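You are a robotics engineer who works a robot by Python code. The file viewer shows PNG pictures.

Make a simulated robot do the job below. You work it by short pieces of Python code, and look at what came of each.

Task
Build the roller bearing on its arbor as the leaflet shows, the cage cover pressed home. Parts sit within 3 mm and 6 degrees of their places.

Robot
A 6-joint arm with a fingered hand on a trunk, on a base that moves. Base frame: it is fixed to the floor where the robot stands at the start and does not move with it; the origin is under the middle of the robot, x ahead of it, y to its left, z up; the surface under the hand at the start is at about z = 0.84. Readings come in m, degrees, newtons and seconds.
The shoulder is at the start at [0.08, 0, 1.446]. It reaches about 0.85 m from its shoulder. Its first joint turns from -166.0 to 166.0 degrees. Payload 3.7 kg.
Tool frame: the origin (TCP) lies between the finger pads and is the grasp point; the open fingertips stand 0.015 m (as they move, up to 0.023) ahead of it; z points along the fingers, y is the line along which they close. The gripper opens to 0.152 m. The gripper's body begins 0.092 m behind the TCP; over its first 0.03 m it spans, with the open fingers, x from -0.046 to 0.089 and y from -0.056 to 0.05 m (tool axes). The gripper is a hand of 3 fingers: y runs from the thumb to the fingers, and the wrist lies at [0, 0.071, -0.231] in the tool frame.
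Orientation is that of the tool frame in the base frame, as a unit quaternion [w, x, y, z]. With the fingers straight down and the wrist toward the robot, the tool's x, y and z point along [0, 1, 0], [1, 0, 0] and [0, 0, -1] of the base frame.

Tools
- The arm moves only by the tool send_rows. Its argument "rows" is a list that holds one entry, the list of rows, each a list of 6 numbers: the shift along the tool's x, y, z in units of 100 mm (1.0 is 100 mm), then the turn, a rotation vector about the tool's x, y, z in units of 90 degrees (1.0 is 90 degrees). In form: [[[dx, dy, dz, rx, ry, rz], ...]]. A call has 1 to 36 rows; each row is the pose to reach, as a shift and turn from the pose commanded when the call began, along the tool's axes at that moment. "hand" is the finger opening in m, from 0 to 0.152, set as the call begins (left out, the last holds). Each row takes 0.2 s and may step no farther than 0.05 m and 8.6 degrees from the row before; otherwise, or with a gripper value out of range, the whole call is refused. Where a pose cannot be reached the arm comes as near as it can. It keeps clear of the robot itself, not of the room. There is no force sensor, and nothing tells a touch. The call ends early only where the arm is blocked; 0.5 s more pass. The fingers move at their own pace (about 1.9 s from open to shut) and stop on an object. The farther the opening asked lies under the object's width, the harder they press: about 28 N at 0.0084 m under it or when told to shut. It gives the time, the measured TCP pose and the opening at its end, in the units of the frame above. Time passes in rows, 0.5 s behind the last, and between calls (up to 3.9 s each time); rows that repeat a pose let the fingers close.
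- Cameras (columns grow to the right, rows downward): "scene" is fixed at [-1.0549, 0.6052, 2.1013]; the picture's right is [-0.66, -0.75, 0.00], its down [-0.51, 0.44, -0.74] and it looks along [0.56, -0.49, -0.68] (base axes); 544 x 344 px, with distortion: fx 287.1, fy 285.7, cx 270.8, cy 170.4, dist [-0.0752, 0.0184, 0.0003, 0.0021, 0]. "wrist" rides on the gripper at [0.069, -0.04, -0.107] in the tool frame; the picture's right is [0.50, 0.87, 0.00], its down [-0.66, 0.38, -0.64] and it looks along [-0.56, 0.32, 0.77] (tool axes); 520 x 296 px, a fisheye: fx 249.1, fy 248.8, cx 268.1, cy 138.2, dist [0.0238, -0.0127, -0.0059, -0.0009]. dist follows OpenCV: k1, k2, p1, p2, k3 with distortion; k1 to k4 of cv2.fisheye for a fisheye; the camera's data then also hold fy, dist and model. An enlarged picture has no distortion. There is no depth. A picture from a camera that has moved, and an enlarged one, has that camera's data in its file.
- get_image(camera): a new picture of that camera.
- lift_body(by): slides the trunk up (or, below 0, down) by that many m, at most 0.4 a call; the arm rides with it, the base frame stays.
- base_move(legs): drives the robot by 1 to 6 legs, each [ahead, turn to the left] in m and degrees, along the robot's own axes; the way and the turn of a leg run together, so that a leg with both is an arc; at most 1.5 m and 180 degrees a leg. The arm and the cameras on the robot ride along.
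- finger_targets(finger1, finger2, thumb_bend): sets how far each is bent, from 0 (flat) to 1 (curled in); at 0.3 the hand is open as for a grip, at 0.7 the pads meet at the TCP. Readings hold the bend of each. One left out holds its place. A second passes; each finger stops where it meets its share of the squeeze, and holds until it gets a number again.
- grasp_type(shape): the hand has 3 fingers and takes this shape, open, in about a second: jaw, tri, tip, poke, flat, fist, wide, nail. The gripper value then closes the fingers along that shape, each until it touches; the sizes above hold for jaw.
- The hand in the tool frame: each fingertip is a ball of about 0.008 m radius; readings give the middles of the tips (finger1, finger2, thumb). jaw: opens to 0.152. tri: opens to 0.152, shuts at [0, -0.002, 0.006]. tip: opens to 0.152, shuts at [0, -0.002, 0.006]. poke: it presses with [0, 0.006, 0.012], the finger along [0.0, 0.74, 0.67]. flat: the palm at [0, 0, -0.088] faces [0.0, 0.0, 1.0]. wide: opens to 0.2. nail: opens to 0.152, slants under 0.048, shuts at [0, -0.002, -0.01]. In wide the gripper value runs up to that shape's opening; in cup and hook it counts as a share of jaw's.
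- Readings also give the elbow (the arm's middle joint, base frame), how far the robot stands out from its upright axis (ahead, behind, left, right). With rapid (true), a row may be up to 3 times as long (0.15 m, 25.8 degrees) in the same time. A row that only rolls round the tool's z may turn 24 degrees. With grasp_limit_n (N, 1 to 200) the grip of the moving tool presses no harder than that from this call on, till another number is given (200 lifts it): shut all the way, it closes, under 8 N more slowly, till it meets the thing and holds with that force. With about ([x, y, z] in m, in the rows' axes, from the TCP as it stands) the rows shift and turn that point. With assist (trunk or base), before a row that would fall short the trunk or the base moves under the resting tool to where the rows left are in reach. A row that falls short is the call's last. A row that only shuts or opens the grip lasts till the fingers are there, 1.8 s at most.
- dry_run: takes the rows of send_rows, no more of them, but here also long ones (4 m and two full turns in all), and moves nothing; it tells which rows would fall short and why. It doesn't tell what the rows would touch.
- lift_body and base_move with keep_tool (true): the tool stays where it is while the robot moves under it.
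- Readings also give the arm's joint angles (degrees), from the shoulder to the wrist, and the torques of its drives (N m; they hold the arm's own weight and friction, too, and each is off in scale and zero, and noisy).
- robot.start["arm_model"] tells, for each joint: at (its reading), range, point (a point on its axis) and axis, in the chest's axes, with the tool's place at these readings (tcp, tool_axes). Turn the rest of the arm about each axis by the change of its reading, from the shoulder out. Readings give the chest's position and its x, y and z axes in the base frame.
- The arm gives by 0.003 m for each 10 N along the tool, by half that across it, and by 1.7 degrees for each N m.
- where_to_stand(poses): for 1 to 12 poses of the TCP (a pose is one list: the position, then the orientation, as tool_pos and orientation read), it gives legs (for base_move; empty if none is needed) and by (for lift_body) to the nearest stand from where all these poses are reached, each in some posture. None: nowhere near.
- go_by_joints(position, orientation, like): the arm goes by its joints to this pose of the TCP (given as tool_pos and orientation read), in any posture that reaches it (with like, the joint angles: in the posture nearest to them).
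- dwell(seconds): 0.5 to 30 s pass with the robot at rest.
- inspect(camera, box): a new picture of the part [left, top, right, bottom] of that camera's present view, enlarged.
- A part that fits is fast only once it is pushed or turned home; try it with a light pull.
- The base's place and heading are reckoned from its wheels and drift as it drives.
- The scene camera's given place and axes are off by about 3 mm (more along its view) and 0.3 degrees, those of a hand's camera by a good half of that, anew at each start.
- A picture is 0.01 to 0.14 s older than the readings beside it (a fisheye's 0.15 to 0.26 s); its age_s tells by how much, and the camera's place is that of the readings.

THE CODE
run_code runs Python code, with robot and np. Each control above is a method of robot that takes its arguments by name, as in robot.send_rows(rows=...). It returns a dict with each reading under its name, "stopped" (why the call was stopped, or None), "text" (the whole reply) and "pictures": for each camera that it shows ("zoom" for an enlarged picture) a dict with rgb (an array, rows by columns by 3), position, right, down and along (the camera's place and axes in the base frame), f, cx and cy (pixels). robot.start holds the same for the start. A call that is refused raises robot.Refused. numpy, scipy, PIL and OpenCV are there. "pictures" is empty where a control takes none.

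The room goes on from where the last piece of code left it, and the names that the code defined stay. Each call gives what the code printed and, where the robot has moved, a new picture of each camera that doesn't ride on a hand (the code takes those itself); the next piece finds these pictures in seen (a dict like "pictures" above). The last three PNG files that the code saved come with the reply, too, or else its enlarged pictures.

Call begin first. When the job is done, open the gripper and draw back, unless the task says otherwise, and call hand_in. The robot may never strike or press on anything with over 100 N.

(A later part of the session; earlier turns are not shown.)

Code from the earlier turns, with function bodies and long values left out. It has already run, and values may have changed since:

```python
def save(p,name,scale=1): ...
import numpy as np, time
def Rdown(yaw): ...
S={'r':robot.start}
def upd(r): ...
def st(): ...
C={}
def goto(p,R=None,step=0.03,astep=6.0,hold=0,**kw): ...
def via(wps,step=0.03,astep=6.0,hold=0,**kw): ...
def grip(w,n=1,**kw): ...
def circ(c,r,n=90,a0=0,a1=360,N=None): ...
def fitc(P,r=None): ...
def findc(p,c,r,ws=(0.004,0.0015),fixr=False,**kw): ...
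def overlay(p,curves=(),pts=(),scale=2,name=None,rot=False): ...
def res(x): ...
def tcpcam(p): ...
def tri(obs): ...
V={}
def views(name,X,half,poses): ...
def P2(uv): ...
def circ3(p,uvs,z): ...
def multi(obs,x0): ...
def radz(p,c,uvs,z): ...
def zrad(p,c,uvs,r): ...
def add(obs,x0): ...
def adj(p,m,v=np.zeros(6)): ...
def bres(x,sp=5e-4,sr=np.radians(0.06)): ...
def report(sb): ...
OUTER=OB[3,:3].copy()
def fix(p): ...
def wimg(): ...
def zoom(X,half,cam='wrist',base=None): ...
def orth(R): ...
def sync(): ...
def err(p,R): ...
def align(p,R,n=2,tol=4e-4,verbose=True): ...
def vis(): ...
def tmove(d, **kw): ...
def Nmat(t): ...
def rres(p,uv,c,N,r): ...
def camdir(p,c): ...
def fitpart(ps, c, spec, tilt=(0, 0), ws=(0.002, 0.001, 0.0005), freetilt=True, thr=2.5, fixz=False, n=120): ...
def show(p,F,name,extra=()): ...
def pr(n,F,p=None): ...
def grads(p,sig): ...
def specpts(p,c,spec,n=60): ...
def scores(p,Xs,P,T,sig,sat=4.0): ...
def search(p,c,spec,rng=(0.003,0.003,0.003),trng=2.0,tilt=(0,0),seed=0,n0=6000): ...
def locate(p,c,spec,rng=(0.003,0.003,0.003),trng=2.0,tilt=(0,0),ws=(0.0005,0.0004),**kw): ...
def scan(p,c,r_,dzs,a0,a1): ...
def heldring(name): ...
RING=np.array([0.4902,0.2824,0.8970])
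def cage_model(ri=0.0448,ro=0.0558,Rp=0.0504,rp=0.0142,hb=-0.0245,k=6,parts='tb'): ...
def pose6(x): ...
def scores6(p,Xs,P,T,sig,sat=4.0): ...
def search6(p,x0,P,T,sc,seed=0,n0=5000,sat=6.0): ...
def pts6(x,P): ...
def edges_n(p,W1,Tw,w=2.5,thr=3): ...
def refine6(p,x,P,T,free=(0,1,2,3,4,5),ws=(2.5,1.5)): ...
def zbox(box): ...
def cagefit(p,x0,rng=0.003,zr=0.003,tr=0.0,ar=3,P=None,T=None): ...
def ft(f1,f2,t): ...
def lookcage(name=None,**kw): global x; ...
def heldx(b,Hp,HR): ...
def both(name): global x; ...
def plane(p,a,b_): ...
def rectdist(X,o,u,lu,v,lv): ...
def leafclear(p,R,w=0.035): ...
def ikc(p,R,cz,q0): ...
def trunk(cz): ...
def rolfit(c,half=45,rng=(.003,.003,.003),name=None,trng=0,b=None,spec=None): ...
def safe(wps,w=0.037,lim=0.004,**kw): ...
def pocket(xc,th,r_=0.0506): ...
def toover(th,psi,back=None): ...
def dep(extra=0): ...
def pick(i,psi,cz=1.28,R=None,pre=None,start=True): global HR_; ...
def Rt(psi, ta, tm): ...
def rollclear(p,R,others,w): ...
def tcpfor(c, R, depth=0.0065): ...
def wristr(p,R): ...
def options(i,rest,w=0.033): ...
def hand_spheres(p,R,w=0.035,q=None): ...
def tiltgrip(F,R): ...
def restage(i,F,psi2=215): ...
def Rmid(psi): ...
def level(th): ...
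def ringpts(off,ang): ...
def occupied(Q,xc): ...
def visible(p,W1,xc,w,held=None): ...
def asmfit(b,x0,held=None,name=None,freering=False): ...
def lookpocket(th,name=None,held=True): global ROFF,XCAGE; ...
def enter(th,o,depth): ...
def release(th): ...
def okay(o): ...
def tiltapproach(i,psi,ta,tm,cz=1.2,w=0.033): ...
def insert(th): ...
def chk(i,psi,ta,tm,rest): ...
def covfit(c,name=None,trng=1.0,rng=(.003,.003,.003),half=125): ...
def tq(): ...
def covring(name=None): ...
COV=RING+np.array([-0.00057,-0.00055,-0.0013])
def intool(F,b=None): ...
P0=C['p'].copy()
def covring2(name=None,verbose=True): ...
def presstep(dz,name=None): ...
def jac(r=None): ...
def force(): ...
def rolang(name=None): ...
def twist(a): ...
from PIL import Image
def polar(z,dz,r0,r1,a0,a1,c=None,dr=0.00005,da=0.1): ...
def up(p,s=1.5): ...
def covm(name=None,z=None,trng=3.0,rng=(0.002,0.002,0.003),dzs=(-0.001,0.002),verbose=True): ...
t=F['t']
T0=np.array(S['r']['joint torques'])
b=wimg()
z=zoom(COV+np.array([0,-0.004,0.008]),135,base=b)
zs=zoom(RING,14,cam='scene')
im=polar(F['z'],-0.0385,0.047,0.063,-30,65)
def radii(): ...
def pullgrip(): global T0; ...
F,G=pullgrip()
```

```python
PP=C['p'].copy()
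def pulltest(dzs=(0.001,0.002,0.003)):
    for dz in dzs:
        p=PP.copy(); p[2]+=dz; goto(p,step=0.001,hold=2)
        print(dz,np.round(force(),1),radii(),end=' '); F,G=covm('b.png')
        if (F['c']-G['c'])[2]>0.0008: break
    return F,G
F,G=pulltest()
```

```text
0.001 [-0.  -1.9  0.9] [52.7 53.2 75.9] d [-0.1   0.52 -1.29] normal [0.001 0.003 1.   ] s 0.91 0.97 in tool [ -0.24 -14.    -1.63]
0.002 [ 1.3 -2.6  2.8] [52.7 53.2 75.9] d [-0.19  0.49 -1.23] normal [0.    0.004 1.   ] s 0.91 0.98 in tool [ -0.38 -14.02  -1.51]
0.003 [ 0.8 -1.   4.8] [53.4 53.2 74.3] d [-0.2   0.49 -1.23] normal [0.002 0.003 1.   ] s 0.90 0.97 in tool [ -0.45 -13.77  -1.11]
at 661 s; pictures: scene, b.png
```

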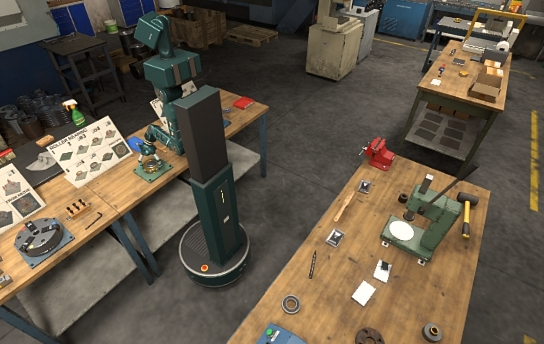

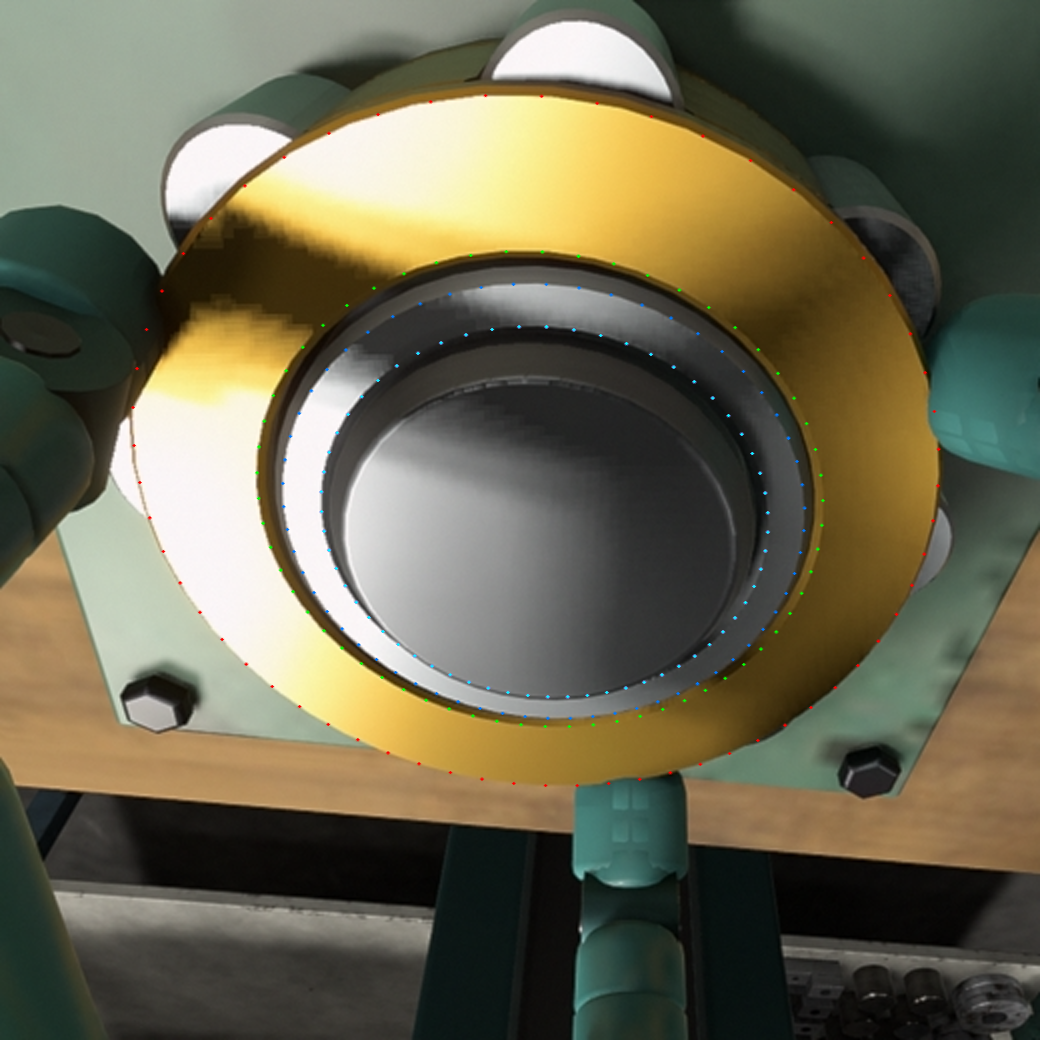

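```python
F,G=pulltest((0.004,0.005))
```

```text
0.004 [ 1.7 -1.7  8.4] [53.4 55.1 74.3] d [-0.09  0.43 -1.2 ] normal [-0.001  0.002  1.   ] s 0.90 0.97 in tool [ -0.57 -13.73  -0.71]
0.005 [-0.1  0.2  1.7] [53.3 55.1 74.3] d [ 0.13 -0.37  3.3 ] normal [0.002 0.007 1.   ] s 0.91 0.97 in tool [ -0.44 -13.5   -1.12]
at 662 s; pictures: scene, b.png
```

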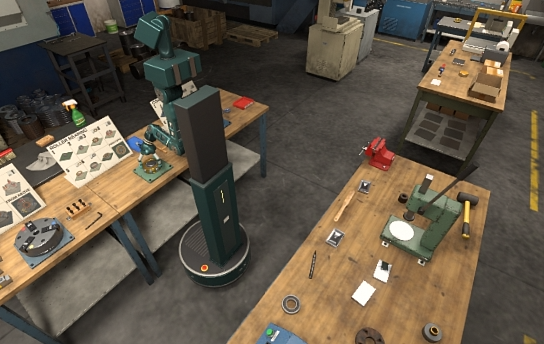

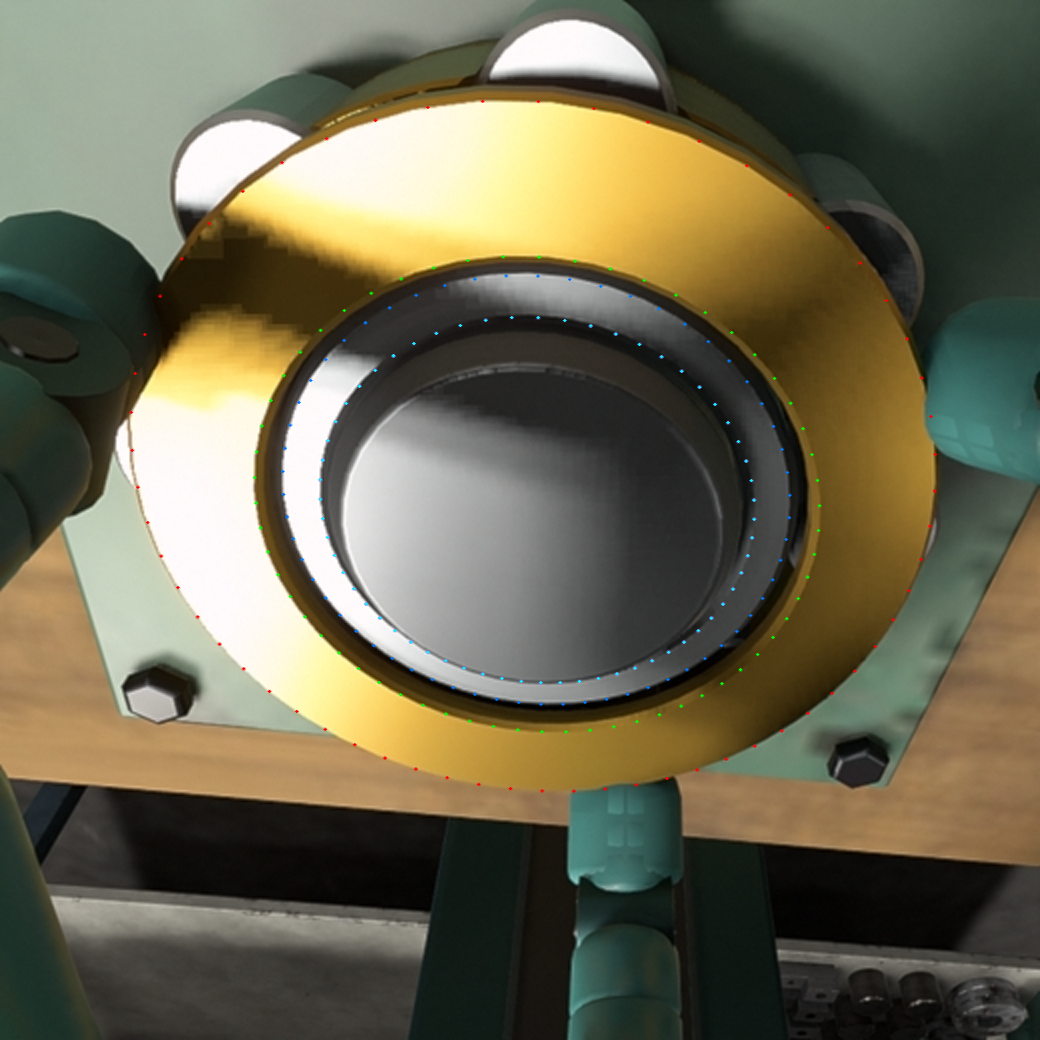

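```python
d=F['c']-G['c']; aim=np.array([-0.00015,0.0004])
p=C['p'].copy(); p[:2]+=aim-d[:2]; p[2]-=0.002; goto(p,step=0.001,hold=2)
print(np.round(force(),1),end=' '); F,G=covm(); d=F['c']-G['c']
p=C['p'].copy(); p[:2]+=(aim-d[:2])*0.6; p[2]-=d[2]+0.0012+0.0007; goto(p,step=0.001,hold=2)
print(np.round(force(),1),end=' '); F,G=covm()
ft(0.43,0.43,0.30); ft(0.39,0.39,0.26)
F,G=covm('a.png')
im=polar(F['z'],-0.0385,0.047,0.063,-30,65); Image.fromarray((255*(im/255.)**0.6).astype(np.uint8)).save('b.png')
```

```text
[-0.3  0.1  3.4] d [-0.9  -0.04  0.2 ] normal [0.001 0.005 1.   ] s 0.90 0.97 in tool [ -0.38 -13.49  -1.17]
[0.8 0.5 1.2] d [-0.07  0.6  -1.19] normal [-0.001  0.002  1.   ] s 0.90 0.97 in tool [ -0.39 -13.21  -1.18]
(0.43, 0.43, 0.3) [0.43, 0.43, 0.31] radii [60.3 60.5 93.1] z [6.4 6.8 3.2]
(0.39, 0.39, 0.26) [0.39, 0.39, 0.3] radii [67.1 67.  90.1] z [5.9 6.1 4.3]
d [-0.42 -0.81 -1.3 ] normal [-0.001  0.002  1.   ] s 0.90 0.98 in tool [ -0.63 -11.65  -1.17]
at 667 s; pictures: scene, a.png, b.png
```

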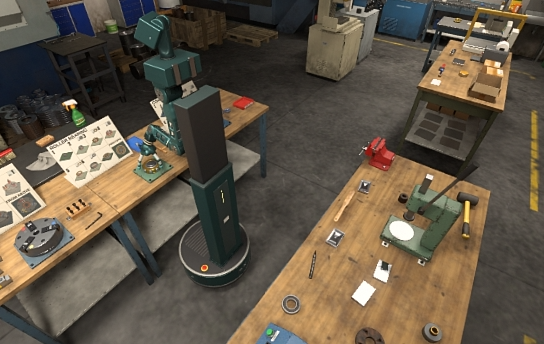

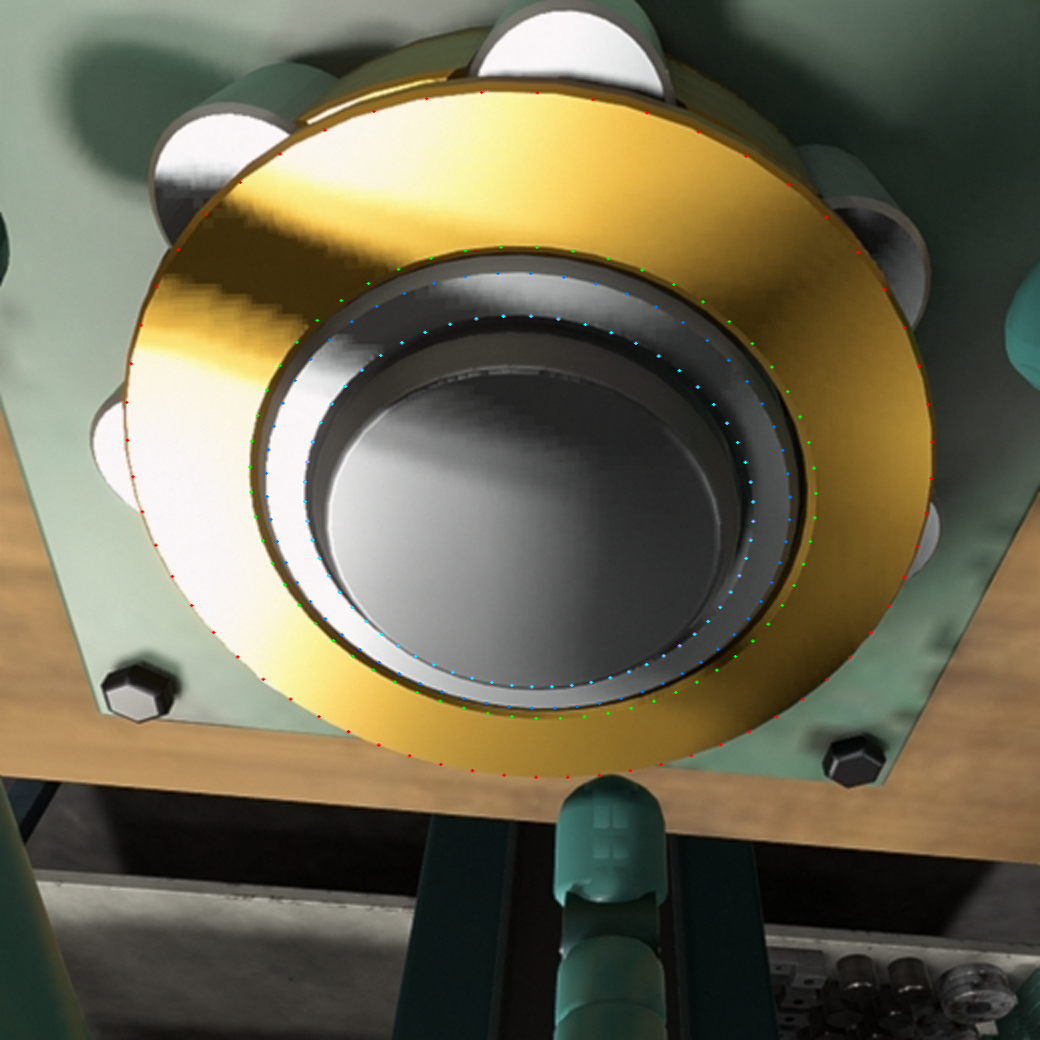

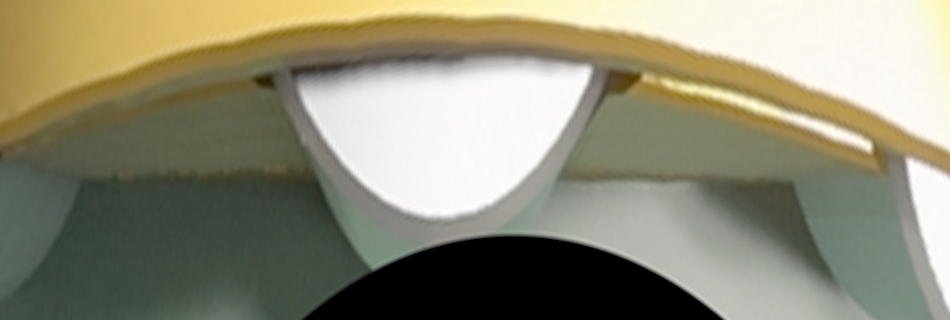

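```python
upd(robot.finger_targets(finger1=0.44,finger2=0.44)); print(radii())
F,G=covm()
for k in range(8):
    d=F['c']-G['c']
    if d[1]>-0.00015: break
    p=C['p'].copy(); p[1]+=0.0006; p[0]+=0.0001; goto(p,step=0.001,hold=1)
    print(np.round(force(),1),end=' '); F,G=covm('a.png')
im=polar(F['z'],-0.0385,0.047,0.063,-30,65); Image.fromarray((255*(im/255.)**0.6).astype(np.uint8)).save('b.png')
```

```text
[58.1 58.2 90.2]
d [-0.43 -0.81 -1.35] normal [-0.     0.002  1.   ] s 0.90 0.98 in tool [ -0.53 -11.64  -1.17]
[ 0.7  0.1 -0.2] d [-0.43 -0.8  -1.34] normal [-0.     0.002  1.   ] s 0.90 0.98 in tool [ -0.53 -11.67  -1.16]
[ 1.1  0.3 -0.1] d [-0.42 -0.8  -1.34] normal [0.    0.002 1.   ] s 0.90 0.98 in tool [ -0.06 -10.45  -1.23]
[ 0.4 -0.2 -0.1] d [-0.25 -0.73 -1.29] normal [-0.001  0.001  1.   ] s 0.91 0.97 in tool [ -0.19 -10.36  -0.16]
[ 1.9  1.4 -1.4] d [-0.27 -0.71 -1.36] normal [0.003 0.002 1.   ] s 0.90 0.98 in tool [  0.13 -10.52  -0.3 ]
[0.9 0.1 0.8] d [-0.21 -0.73 -1.34] normal [0.002 0.001 1.   ] s 0.90 0.98 in tool [-0.21 -9.83 -0.4 ]
[ 1.   0.3 -0.2] d [-0.22 -0.67 -1.37] normal [0.002 0.001 1.   ] s 0.89 0.97 in tool [-0.63 -9.11 -0.33]
[ 0.5 -0.2  0.2] d [-0.22 -0.65 -1.38] normal [0.004 0.003 1.   ] s 0.89 0.97 in tool [-0.73 -9.04 -0.19]
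[ 1.6  0.6 -0.7] d [-0.21 -0.65 -1.29] normal [-0.001  0.003  1.   ] s 0.89 0.97 in tool [-0.89 -8.55 -0.29]
at 673 s; pictures: scene, a.png, b.png
```

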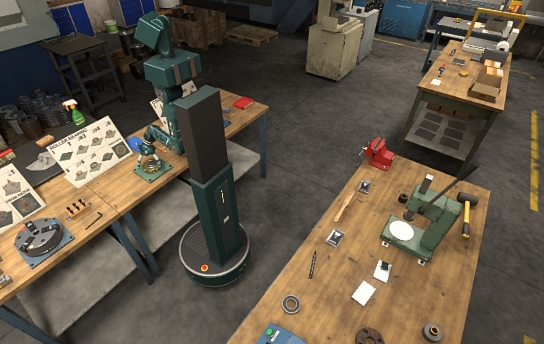

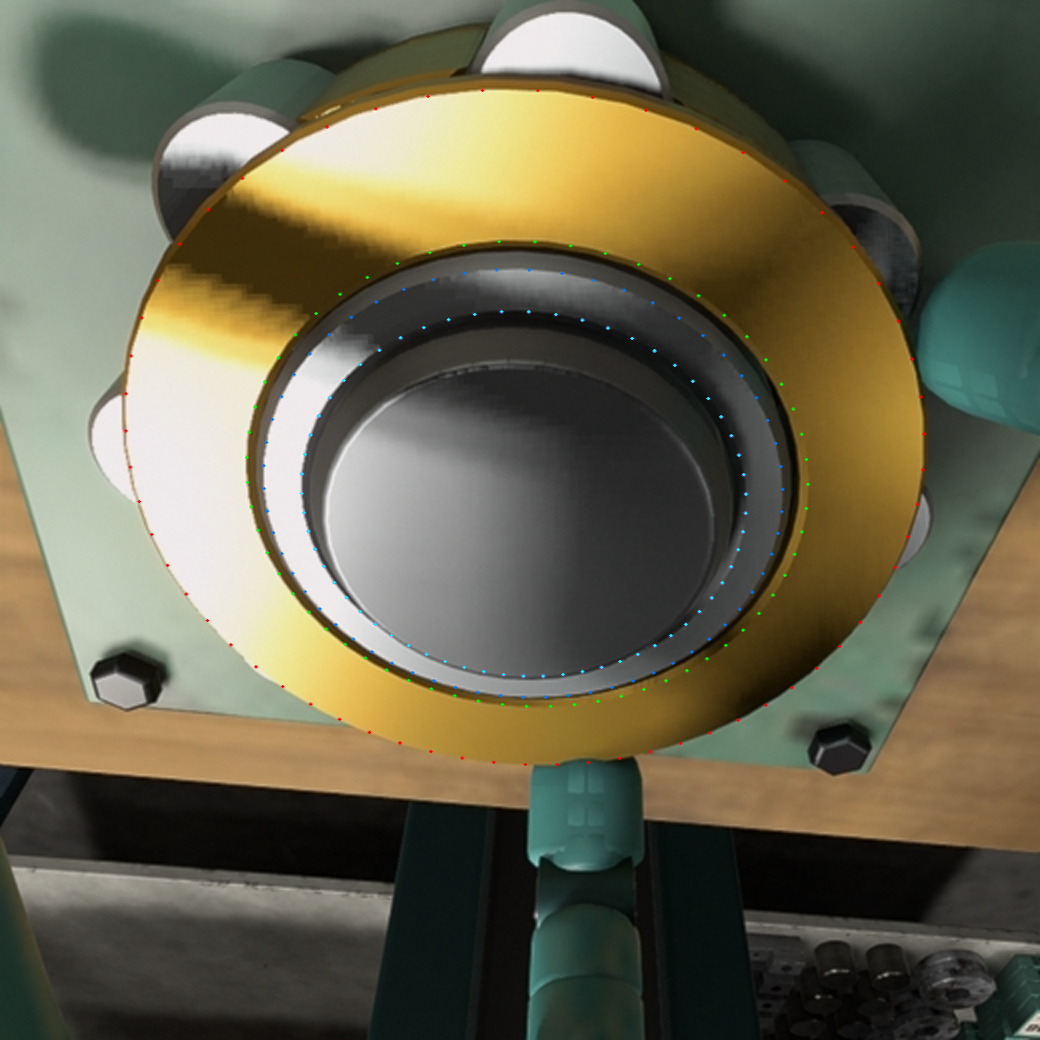

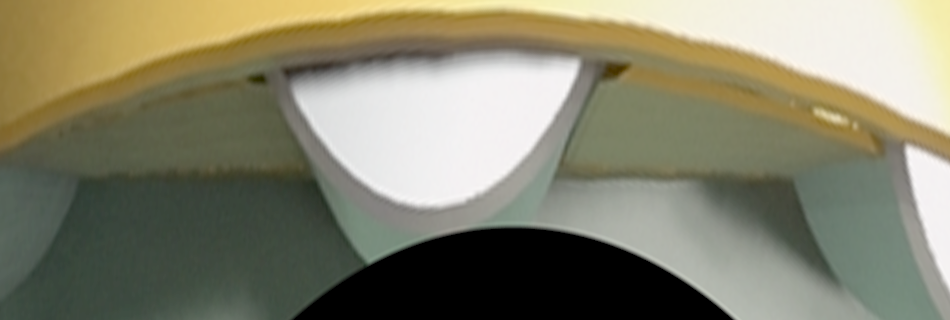

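```python
for k in range(8):
    d=F['c']-G['c']
    if d[1]>-0.0002: break
    p=C['p'].copy(); p[1]+=0.0005; goto(p,step=0.001,hold=1)
    print(np.round(force(),1),end=' '); F,G=covm('a.png')
im=polar(F['z'],-0.0385,0.047,0.063,-30,65); Image.fromarray((255*(im/255.)**0.6).astype(np.uint8)).save('b.png')
```

```text
[-0.6  0.3  0.9] d [ 0.2  -0.48 -1.32] normal [0.002 0.003 1.   ] s 0.90 0.97 in tool [-0.01 -8.19 -0.1 ]
[0.9 0.4 0.5] d [-0.03 -0.1  -1.26] normal [-0.001  0.001  1.   ] s 0.89 0.97 in tool [ 0.02 -7.52 -1.12]
at 675 s; pictures: scene, a.png, b.png
```

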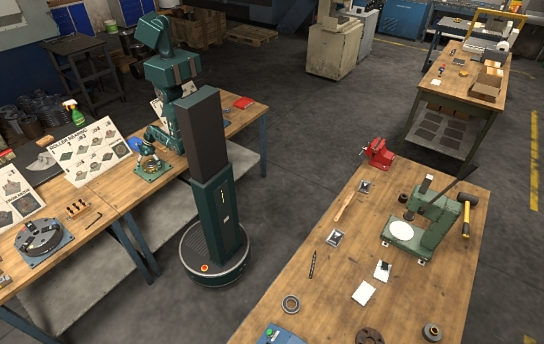

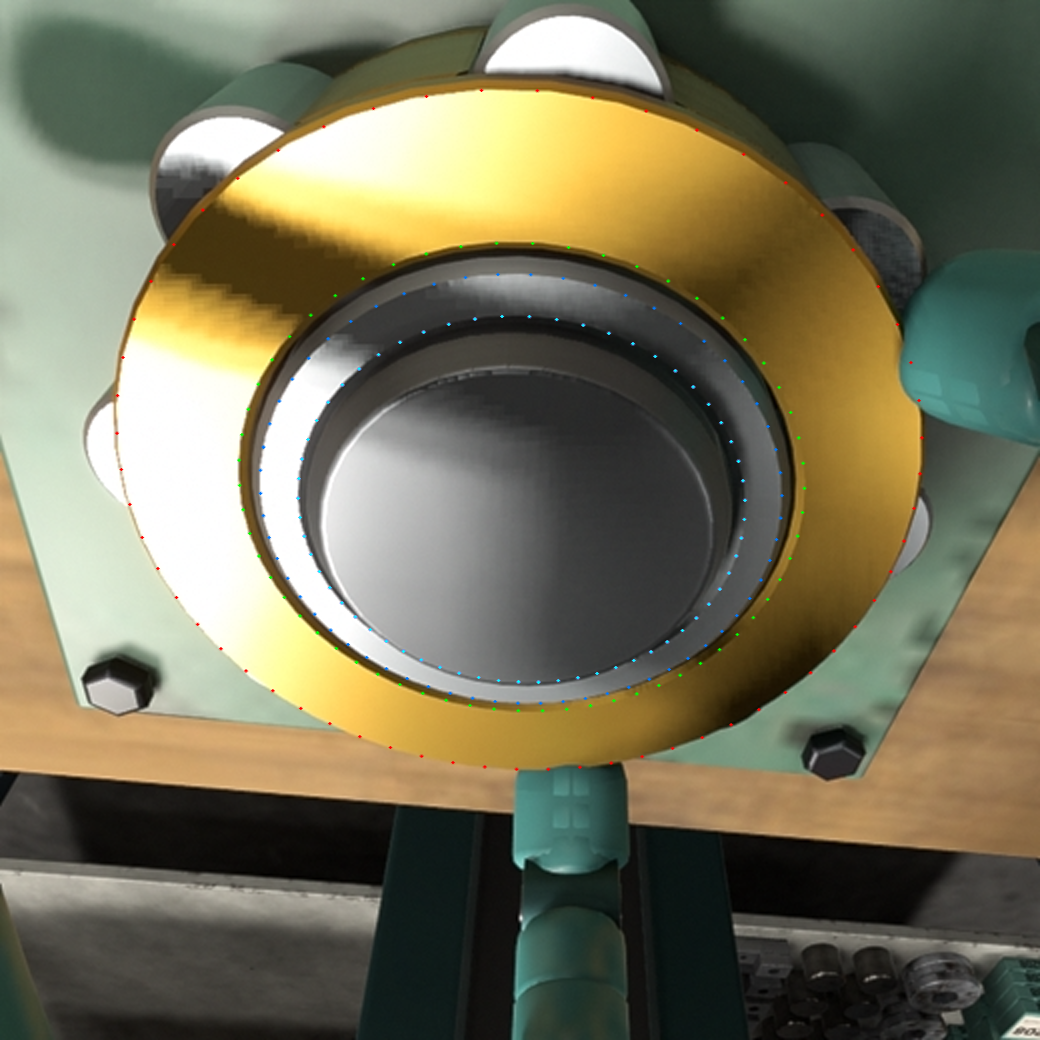

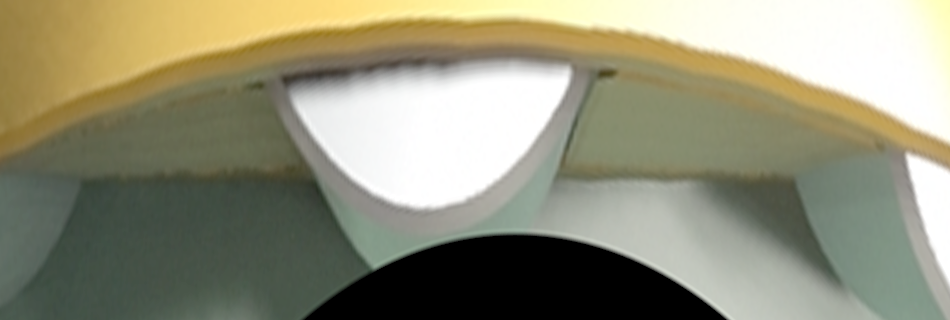

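```python
p=C['p'].copy(); p[1]-=0.003; goto(p,step=0.0015,hold=1)
upd(robot.finger_targets(finger1=0.39,finger2=0.39))
p[2]+=0.035; goto(p,step=0.008,hold=1)
p[:2]=COV[:2]+np.array([0,0.001]); goto(p,Rdown(261.3),step=0.008,hold=1)
grip(0.080,2,grasp_limit_n=200); print(radii())
F,G=covm(); t=F['t']; tmove([t[0],t[1],0.0])
p=C['p'].copy(); p[2]-=(t[2]-0.016); goto(p,step=0.005,hold=2)
F,G=covm(dzs=(-0.0013,),rng=(0.001,0.001,0.0006),trng=0); t=F['t']; tmove([t[0],t[1],0.0])
P0=C['p'].copy(); T0=np.array(S['r']['joint torques']); gap=t[2]-0.0115
for over in (0.003,0.008,0.012,0.015):
    p=P0.copy(); p[2]-=gap+over; goto(p,step=0.0015,hold=2)
    f=force(); print(over,np.round(f,1),radii(),S['r']['stopped'],end=' '); F,G=covm('a.png',dzs=(-0.0013,),rng=(0.001,0.001,0.0006),trng=0)
    if np.linalg.norm(f)>48 or S['r']['stopped']: break
upd(robot.dwell(seconds=1.0)); print(np.round(force(),1))
```

```text
Traceback (most recent call last):
  File "code135", line 4, in <module>
    p[:2]=COV[:2]+np.array([0,0.001]); goto(p,Rdown(261.3),step=0.008,hold=1)
                                       ~~~~^^^^^^^^^^^^^^^^^^^^^^^^^^^^^^^^^^
  File "code10", line 45, in goto
    return run(ps,**kw)
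  File "code10", line 34, in run
    if not ok: raise RuntimeError('unreachable %s'%(info,))
               ^^^^^^^^^^^^^^^^^^^^^^^^^^^^^^^^^^^^^^^^^^^^
RuntimeError: unreachable (8, array([0.4895, 0.2792, 0.9304]), array([ -7.,  -9.,   0., 113.,   5., -64., 172.]), np.float64(0.007334543887916949))
at 679 s; pictures: scene
```

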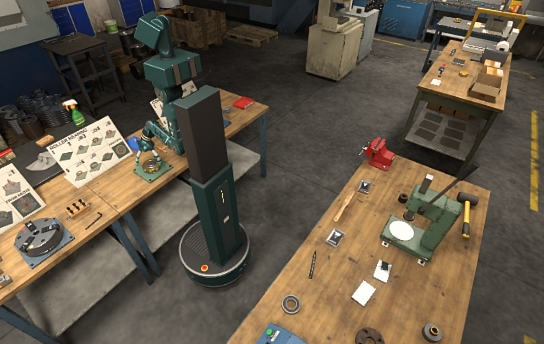

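```python
import types,dis
def gl(f):
    s=set()
    def rec(c):
        for i in dis.get_instructions(c):
            if i.opname=='LOAD_GLOBAL': s.add(i.argval)
        for k in c.co_consts:
            if isinstance(k,types.CodeType): rec(k)
    rec(f.__code__); return s
mine={'R0','T0','P0','PP','P1','cc','J','AM','F','G','A','d','t','b','z','z0','z1','b0','b1','im','out','names','tiles','sheet','I','up','aim','COV','best','tl','zs','k','f','p','ftp','dz','dT','Fv','tcp','fn','ims','y','polar','radii','force','Rot','jac','twist','v','i','n','bb','G0','G1','im0','im1','zA','zB','zC','e'}
for n_,f_ in list(globals().items()):
    if isinstance(f_,types.FunctionType) and f_.__code__.co_filename.startswith('code'):
        u=gl(f_)&mine
        if u: print(n_,f_.__code__.co_filename,u)
print(Rdown(0),C['R'],sep='\n'); st()
```

```text
fk code4 {'Rot'}
q2R code4 {'Rot'}
R2q code4 {'Rot'}
Rz code4 {'Rot'}
Rdown code4 {'R0'}
ik code4 {'Rot'}
Rt code69 {'Rot'}
path code10 {'Rot'}
torows code10 {'Rot'}
adj code24 {'Rot'}
orth code27 {'Rot'}
err code27 {'Rot'}
align code27 {'Rot'}
Nmat code30 {'Rot'}
scores code31 {'Rot'}
scores6 code37 {'Rot'}
presstep code109 {'T0', 'P0'}
covring2 code109 {'COV'}
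jac code111 {'AM', 'Rot'}
force code112 {'jac', 'T0'}
rolang code116 {'COV'}
twist code116 {'P1', 'R0', 'Rot', 'cc'}
covm code123 {'COV'}
pullgrip code129 {'force'}
pulltest code130 {'PP', 'force', 'radii'}
[[ 0.9885 -0.1513  0.    ]
 [-0.1513 -0.9885 -0.    ]
 [ 0.      0.     -1.    ]]
[[ 0.9885 -0.1513  0.    ]
 [-0.1513 -0.9885 -0.    ]
 [ 0.      0.     -1.    ]]
t 678.5 p [0.4904 0.2731 0.9297] yaw -98.5 z-axis [ 0.0038 -0.0023 -1.    ] open 0.1217 q [4.6, -2.7, 0.0, 106.3, 37.4, -88.7, 113.0] stopped None
at 679 s; pictures: none, as the robot has not moved
```

```python
R0=np.array([[0.,1,0],[1,0,0],[0,0,-1]])
print(np.abs(Rdown(261.3)-C['R']).max())
assert np.abs(Rdown(261.3)-C['R']).max()<1e-3
p=C['p'].copy()
p[:2]=COV[:2]+np.array([0,0.001]); goto(p,Rdown(261.3),step=0.008,hold=1)
grip(0.080,2,grasp_limit_n=200); print(radii())
F,G=covm(); t=F['t']; tmove([t[0],t[1],0.0])
p=C['p'].copy(); p[2]-=(t[2]-0.016); goto(p,step=0.005,hold=2)
F,G=covm(dzs=(-0.0013,),rng=(0.001,0.001,0.0006),trng=0); t=F['t']; tmove([t[0],t[1],0.0])
P0=C['p'].copy(); T0=np.array(S['r']['joint torques']); gap=t[2]-0.0115
for over in (0.003,0.008,0.012,0.015):
    p=P0.copy(); p[2]-=gap+over; goto(p,step=0.0015,hold=2)
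    f=force(); print(over,np.round(f,1),radii(),S['r']['stopped'],end=' '); F,G=covm('a.png',dzs=(-0.0013,),rng=(0.001,0.001,0.0006),trng=0)
    if np.linalg.norm(f)>48 or S['r']['stopped']: break
upd(robot.dwell(seconds=1.0)); print(np.round(force(),1))
```

```text
3.3306690738754696e-16
[47.9 47.4 47.5]
d [ 0.   -0.13 -1.56] normal [ 0.001 -0.012  1.   ] s 0.83 0.97 in tool [ 1.29 -2.07 33.89]
d [-0.14 -0.06 -1.6 ] normal [-0. -0.  1.] s 0.82 0.96 in tool [-0.54 -0.16 16.46]
0.003 [  3.7  -1.7 -10.5] [47.9 48.6 47.5] None d [-0.09 -0.01 -1.18] normal [-0.  0.  1.] s 0.83 0.97 in tool [-0.14  1.34 11.36]
0.008 [  6.6   0.3 -26.3] [47.9 48.6 47.5] None d [-0.08 -0.01 -1.22] normal [-0.  0.  1.] s 0.82 0.97 in tool [-0.06  1.28 10.93]
0.012 [  9.4   2.3 -36.9] [47.9 48.6 47.5] None d [-0.17  0.1  -1.51] normal [ 0. -0.  1.] s 0.81 0.97 in tool [-0.26  1.21 11.45]
0.015 [ 13.1   2.1 -47.6] [47.9 48.6 47.5] None d [-0.28  0.09 -1.54] normal [ 0. -0.  1.] s 0.81 0.97 in tool [-0.4   1.23 11.41]
[ 12.7   2.8 -46.7]
at 690 s; pictures: scene, a.png
```

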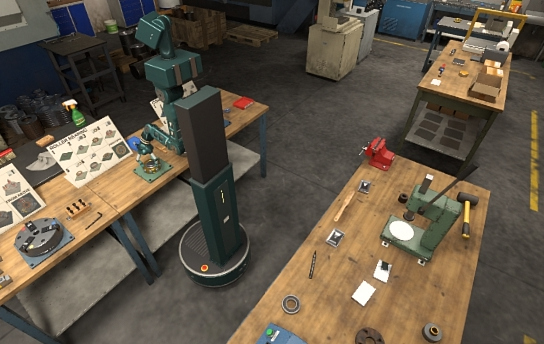

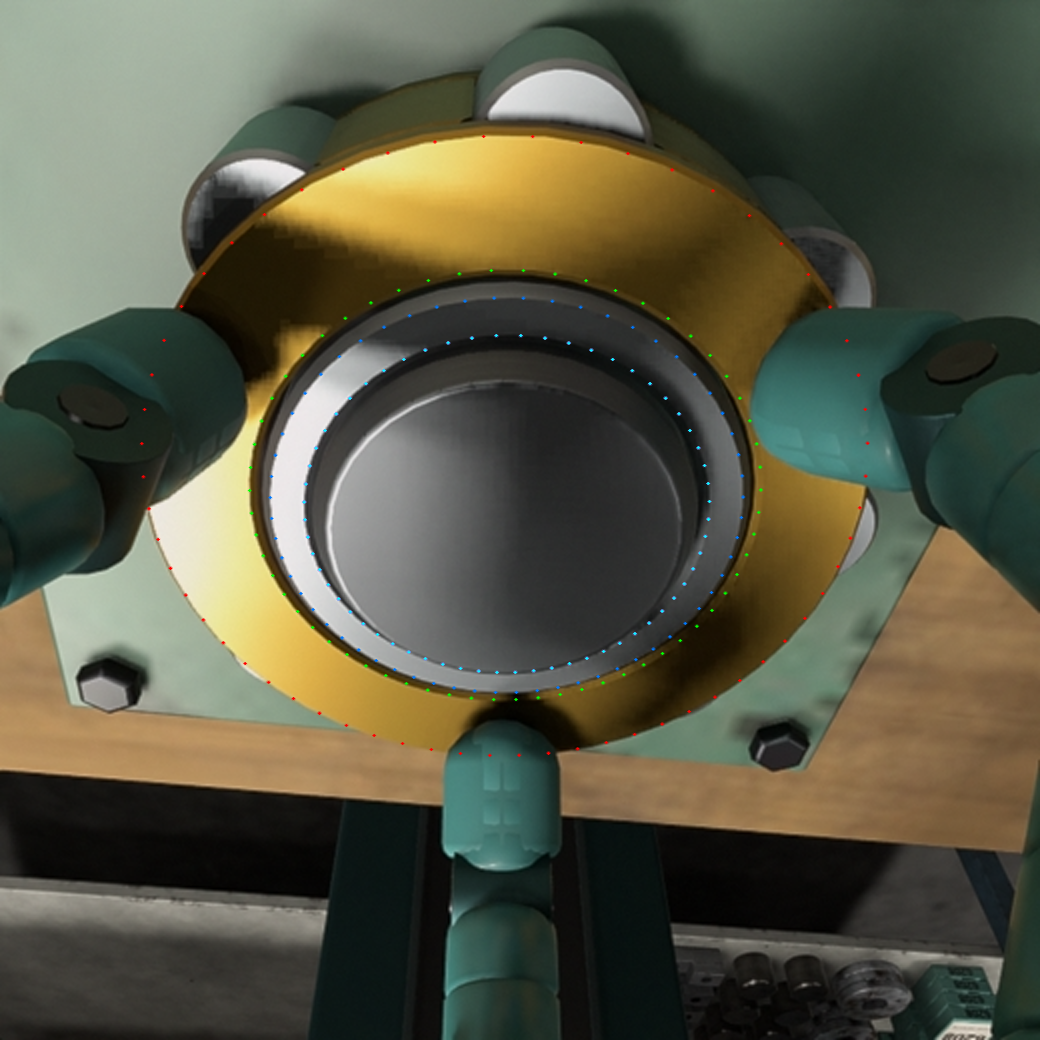

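```python
p=P0.copy(); goto(p,step=0.002,hold=1)
p[2]+=0.015; goto(p,step=0.005,hold=1)
grip(0.152,2)
ft(0.40,0.40,0.26)
F,G=covm(); t=F['t']; tmove([t[0],t[1]+0.013,0])
p=C['p'].copy(); p[2]-=t[2]+0.001; goto(p,step=0.004,hold=2)
upd(robot.finger_targets(finger1=0.44,finger2=0.44)); print(radii())
F,G=covm(); d0=F['c']-G['c']; T0=np.array(S['r']['joint torques']); y0=C['p'][1]; t0_=F['t'].copy()
for k in range(14):
    p=C['p'].copy(); p[1]+=0.0006; goto(p,step=0.001,hold=1)
    f=force(); print(round((p[1]-y0)*1000,1),np.round(f,1),end=' '); F,G=covm('a.png'); d=F['c']-G['c']
    if np.linalg.norm((d-d0)[:2])>0.0003 or f[1]>3.0: break
im=polar(F['z'],-0.0385,0.047,0.063,-30,65); Image.fromarray((255*(im/255.)**0.6).astype(np.uint8)).save('b.png')
```

```text
(0.4, 0.4, 0.26) [0.38, 0.39, 0.31] radii [67.8 66.9 89. ] z [7.1 6.9 4.2]
d [ 0.02  0.08 -1.13] normal [-0.01  -0.011  1.   ] s 0.91 0.98 in tool [-0.93 -0.55 31.98]
[57.4 57.1 89. ]
d [-0.09  0.06 -1.17] normal [0.001 0.002 1.   ] s 0.93 0.98 in tool [  0.99 -13.1   -1.94]
0.6 [ 0.3  0.2 -0.5] d [-0.09  0.05 -1.14] normal [0.    0.001 1.   ] s 0.92 0.98 in tool [  1.   -13.1   -1.97]
1.2 [ 0.3  0.2 -0.2] d [-0.13  0.04 -1.17] normal [0.001 0.003 1.   ] s 0.92 0.98 in tool [  1.22 -12.26  -1.99]
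1.8 [ 1.1  1.5 -1.8] d [-0.1   0.05 -1.2 ] normal [0.002 0.003 1.   ] s 0.92 0.98 in tool [  1.21 -11.75  -2.01]
2.4 [-0.6  0.2  0.4] d [-0.08  0.07 -1.14] normal [-0.001  0.003  1.   ] s 0.92 0.97 in tool [  0.97 -10.01  -1.34]
3.0 [0.4 1.2 0.3] d [-0.03  0.08 -1.16] normal [-0.001  0.001  1.   ] s 0.92 0.98 in tool [  1.05 -10.42  -1.73]
3.6 [ 0.6  3.3 -0.4] d [-0.11  0.06 -1.18] normal [0.001 0.004 1.   ] s 0.91 0.97 in tool [  1.   -10.37  -1.51]
at 704 s; pictures: scene, a.png, b.png
```

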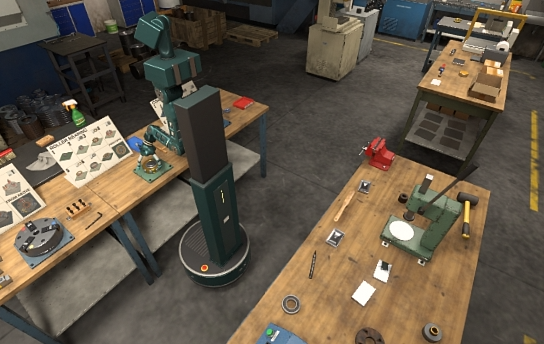

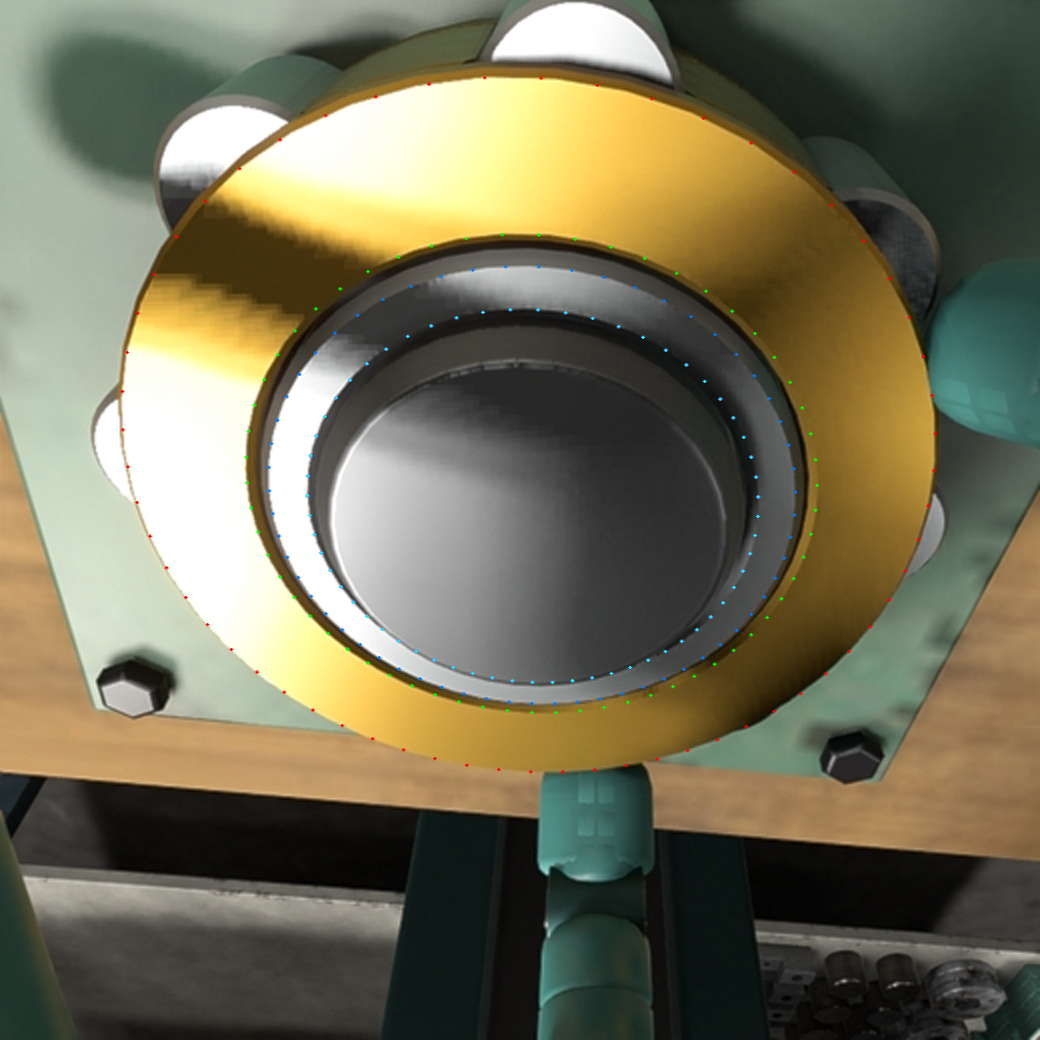

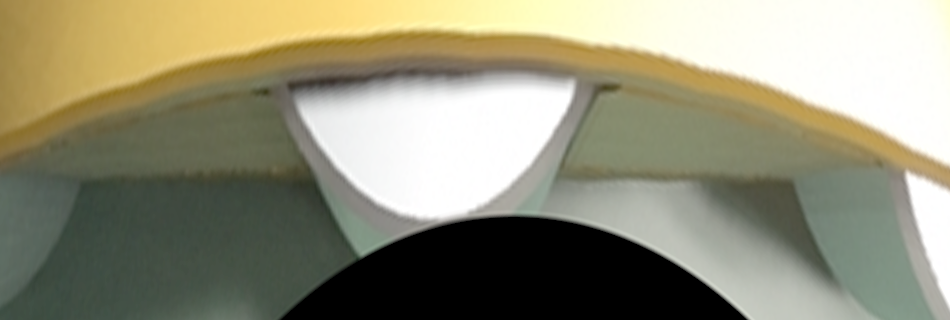

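```python
p=C['p'].copy(); p[1]+=0.0004; goto(p,step=0.001,hold=1)
print(np.round(force(),1),end=' '); F,G=covm()
p[1]-=0.005; goto(p,step=0.0015,hold=1)
print(np.round(force(),1),end=' '); F,G=covm()
upd(robot.finger_targets(finger1=0.39,finger2=0.39))
p[2]+=0.06; goto(p,step=0.008,hold=1)
grip(0.152,2); st()
F,G=covm('a.png')
print(V['outer'][0].keys(), OUTER)
```

```text
[-0.1  2.7  0.3] d [-0.12  0.05 -1.19] normal [0.    0.002 1.   ] s 0.91 0.97 in tool [ 1.14 -9.7  -1.65]
[-0.6  0.   0.1] d [-0.1   0.05 -1.2 ] normal [0.001 0.003 1.   ] s 0.92 0.98 in tool [  0.39 -12.75  -1.67]
t 709.7 p [0.4895 0.2702 0.9536] yaw -98.6 z-axis [ 0.0038 -0.0023 -1.    ] open 0.1511 q [5.1, -2.2, 0.0, 111.1, 37.5, -93.2, 115.8] stopped None
d [ 0.   -0.01 -1.25] normal [ 0.    -0.001  1.   ] s 0.96 1.00 in tool [ -0.59 -13.58  58.04]
dict_keys(['position', 'right', 'down', 'along', 'f', 'cx', 'cy', 'age_s', 'rgb', 'tp', 'tR', 'cam']) [0.5182 0.0113 0.8847]
at 710 s; pictures: scene, a.png
```

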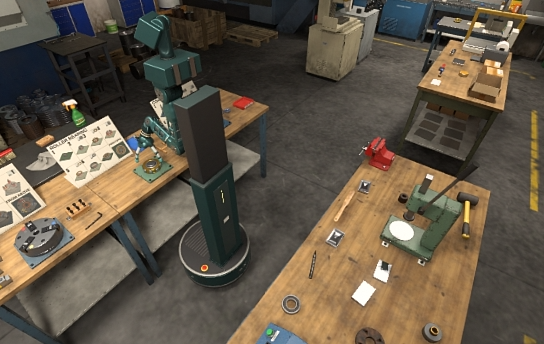

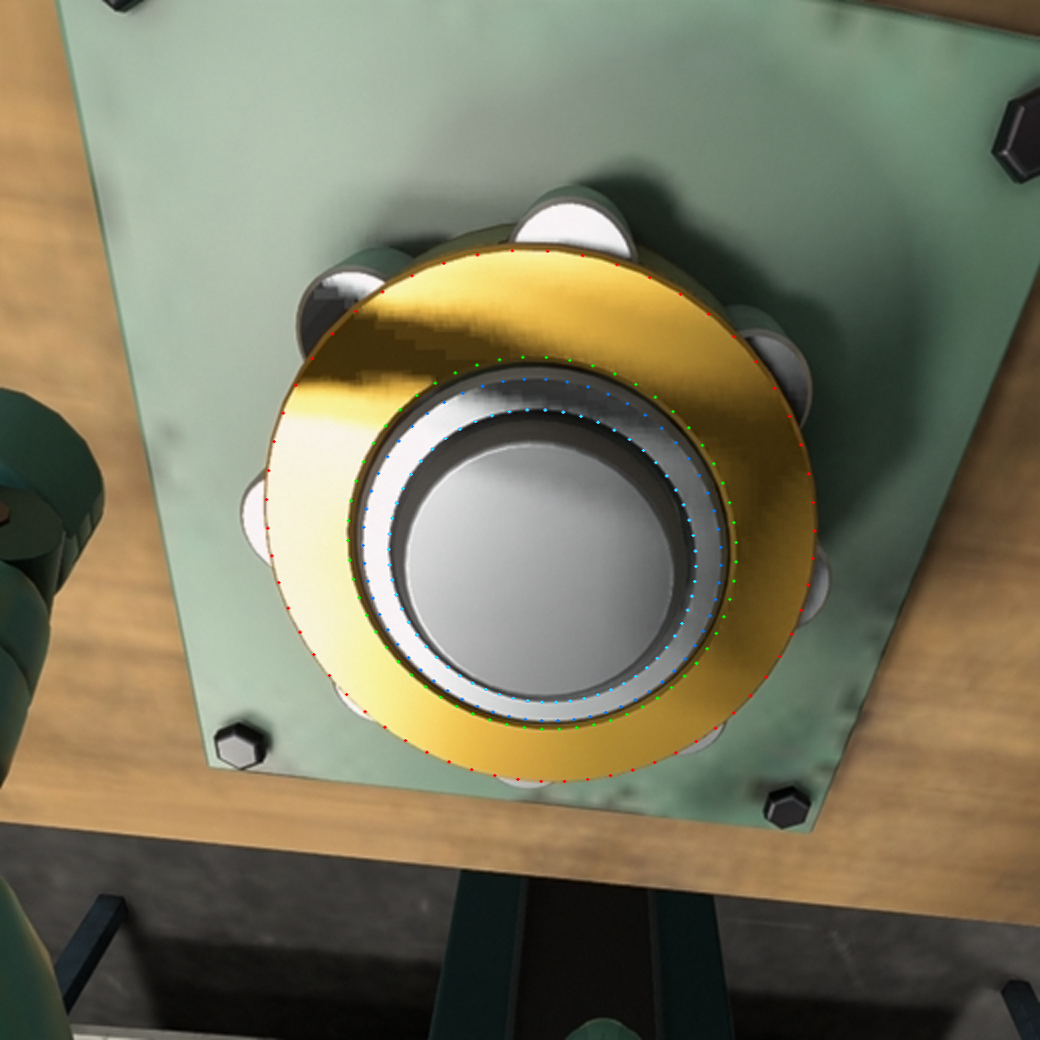

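```python
p=C['p'].copy(); p[2]=1.0
wps=[(p,C['R']),(np.array([0.505,0.14,1.0]),Rdown(250)),(np.array([OUTER[0],OUTER[1],1.0]),Rdown(240)),(np.array([OUTER[0],OUTER[1],0.94]),Rdown(240))]
via(wps,hold=2); st()
b=wimg(); save(b,'b.png',2)
zo=zoom(OUTER,135,base=b); save(zo,'a.png',2)
```

```text
t 713.1 p [0.52   0.008  0.9385] yaw -119.8 z-axis [ 0.0058 -0.0015 -1.    ] open 0.1512 q [50.9, 8.9, 0.0, 94.4, 41.4, -103.8, 93.7] stopped None
at 713 s; pictures: scene, b.png, a.png
```

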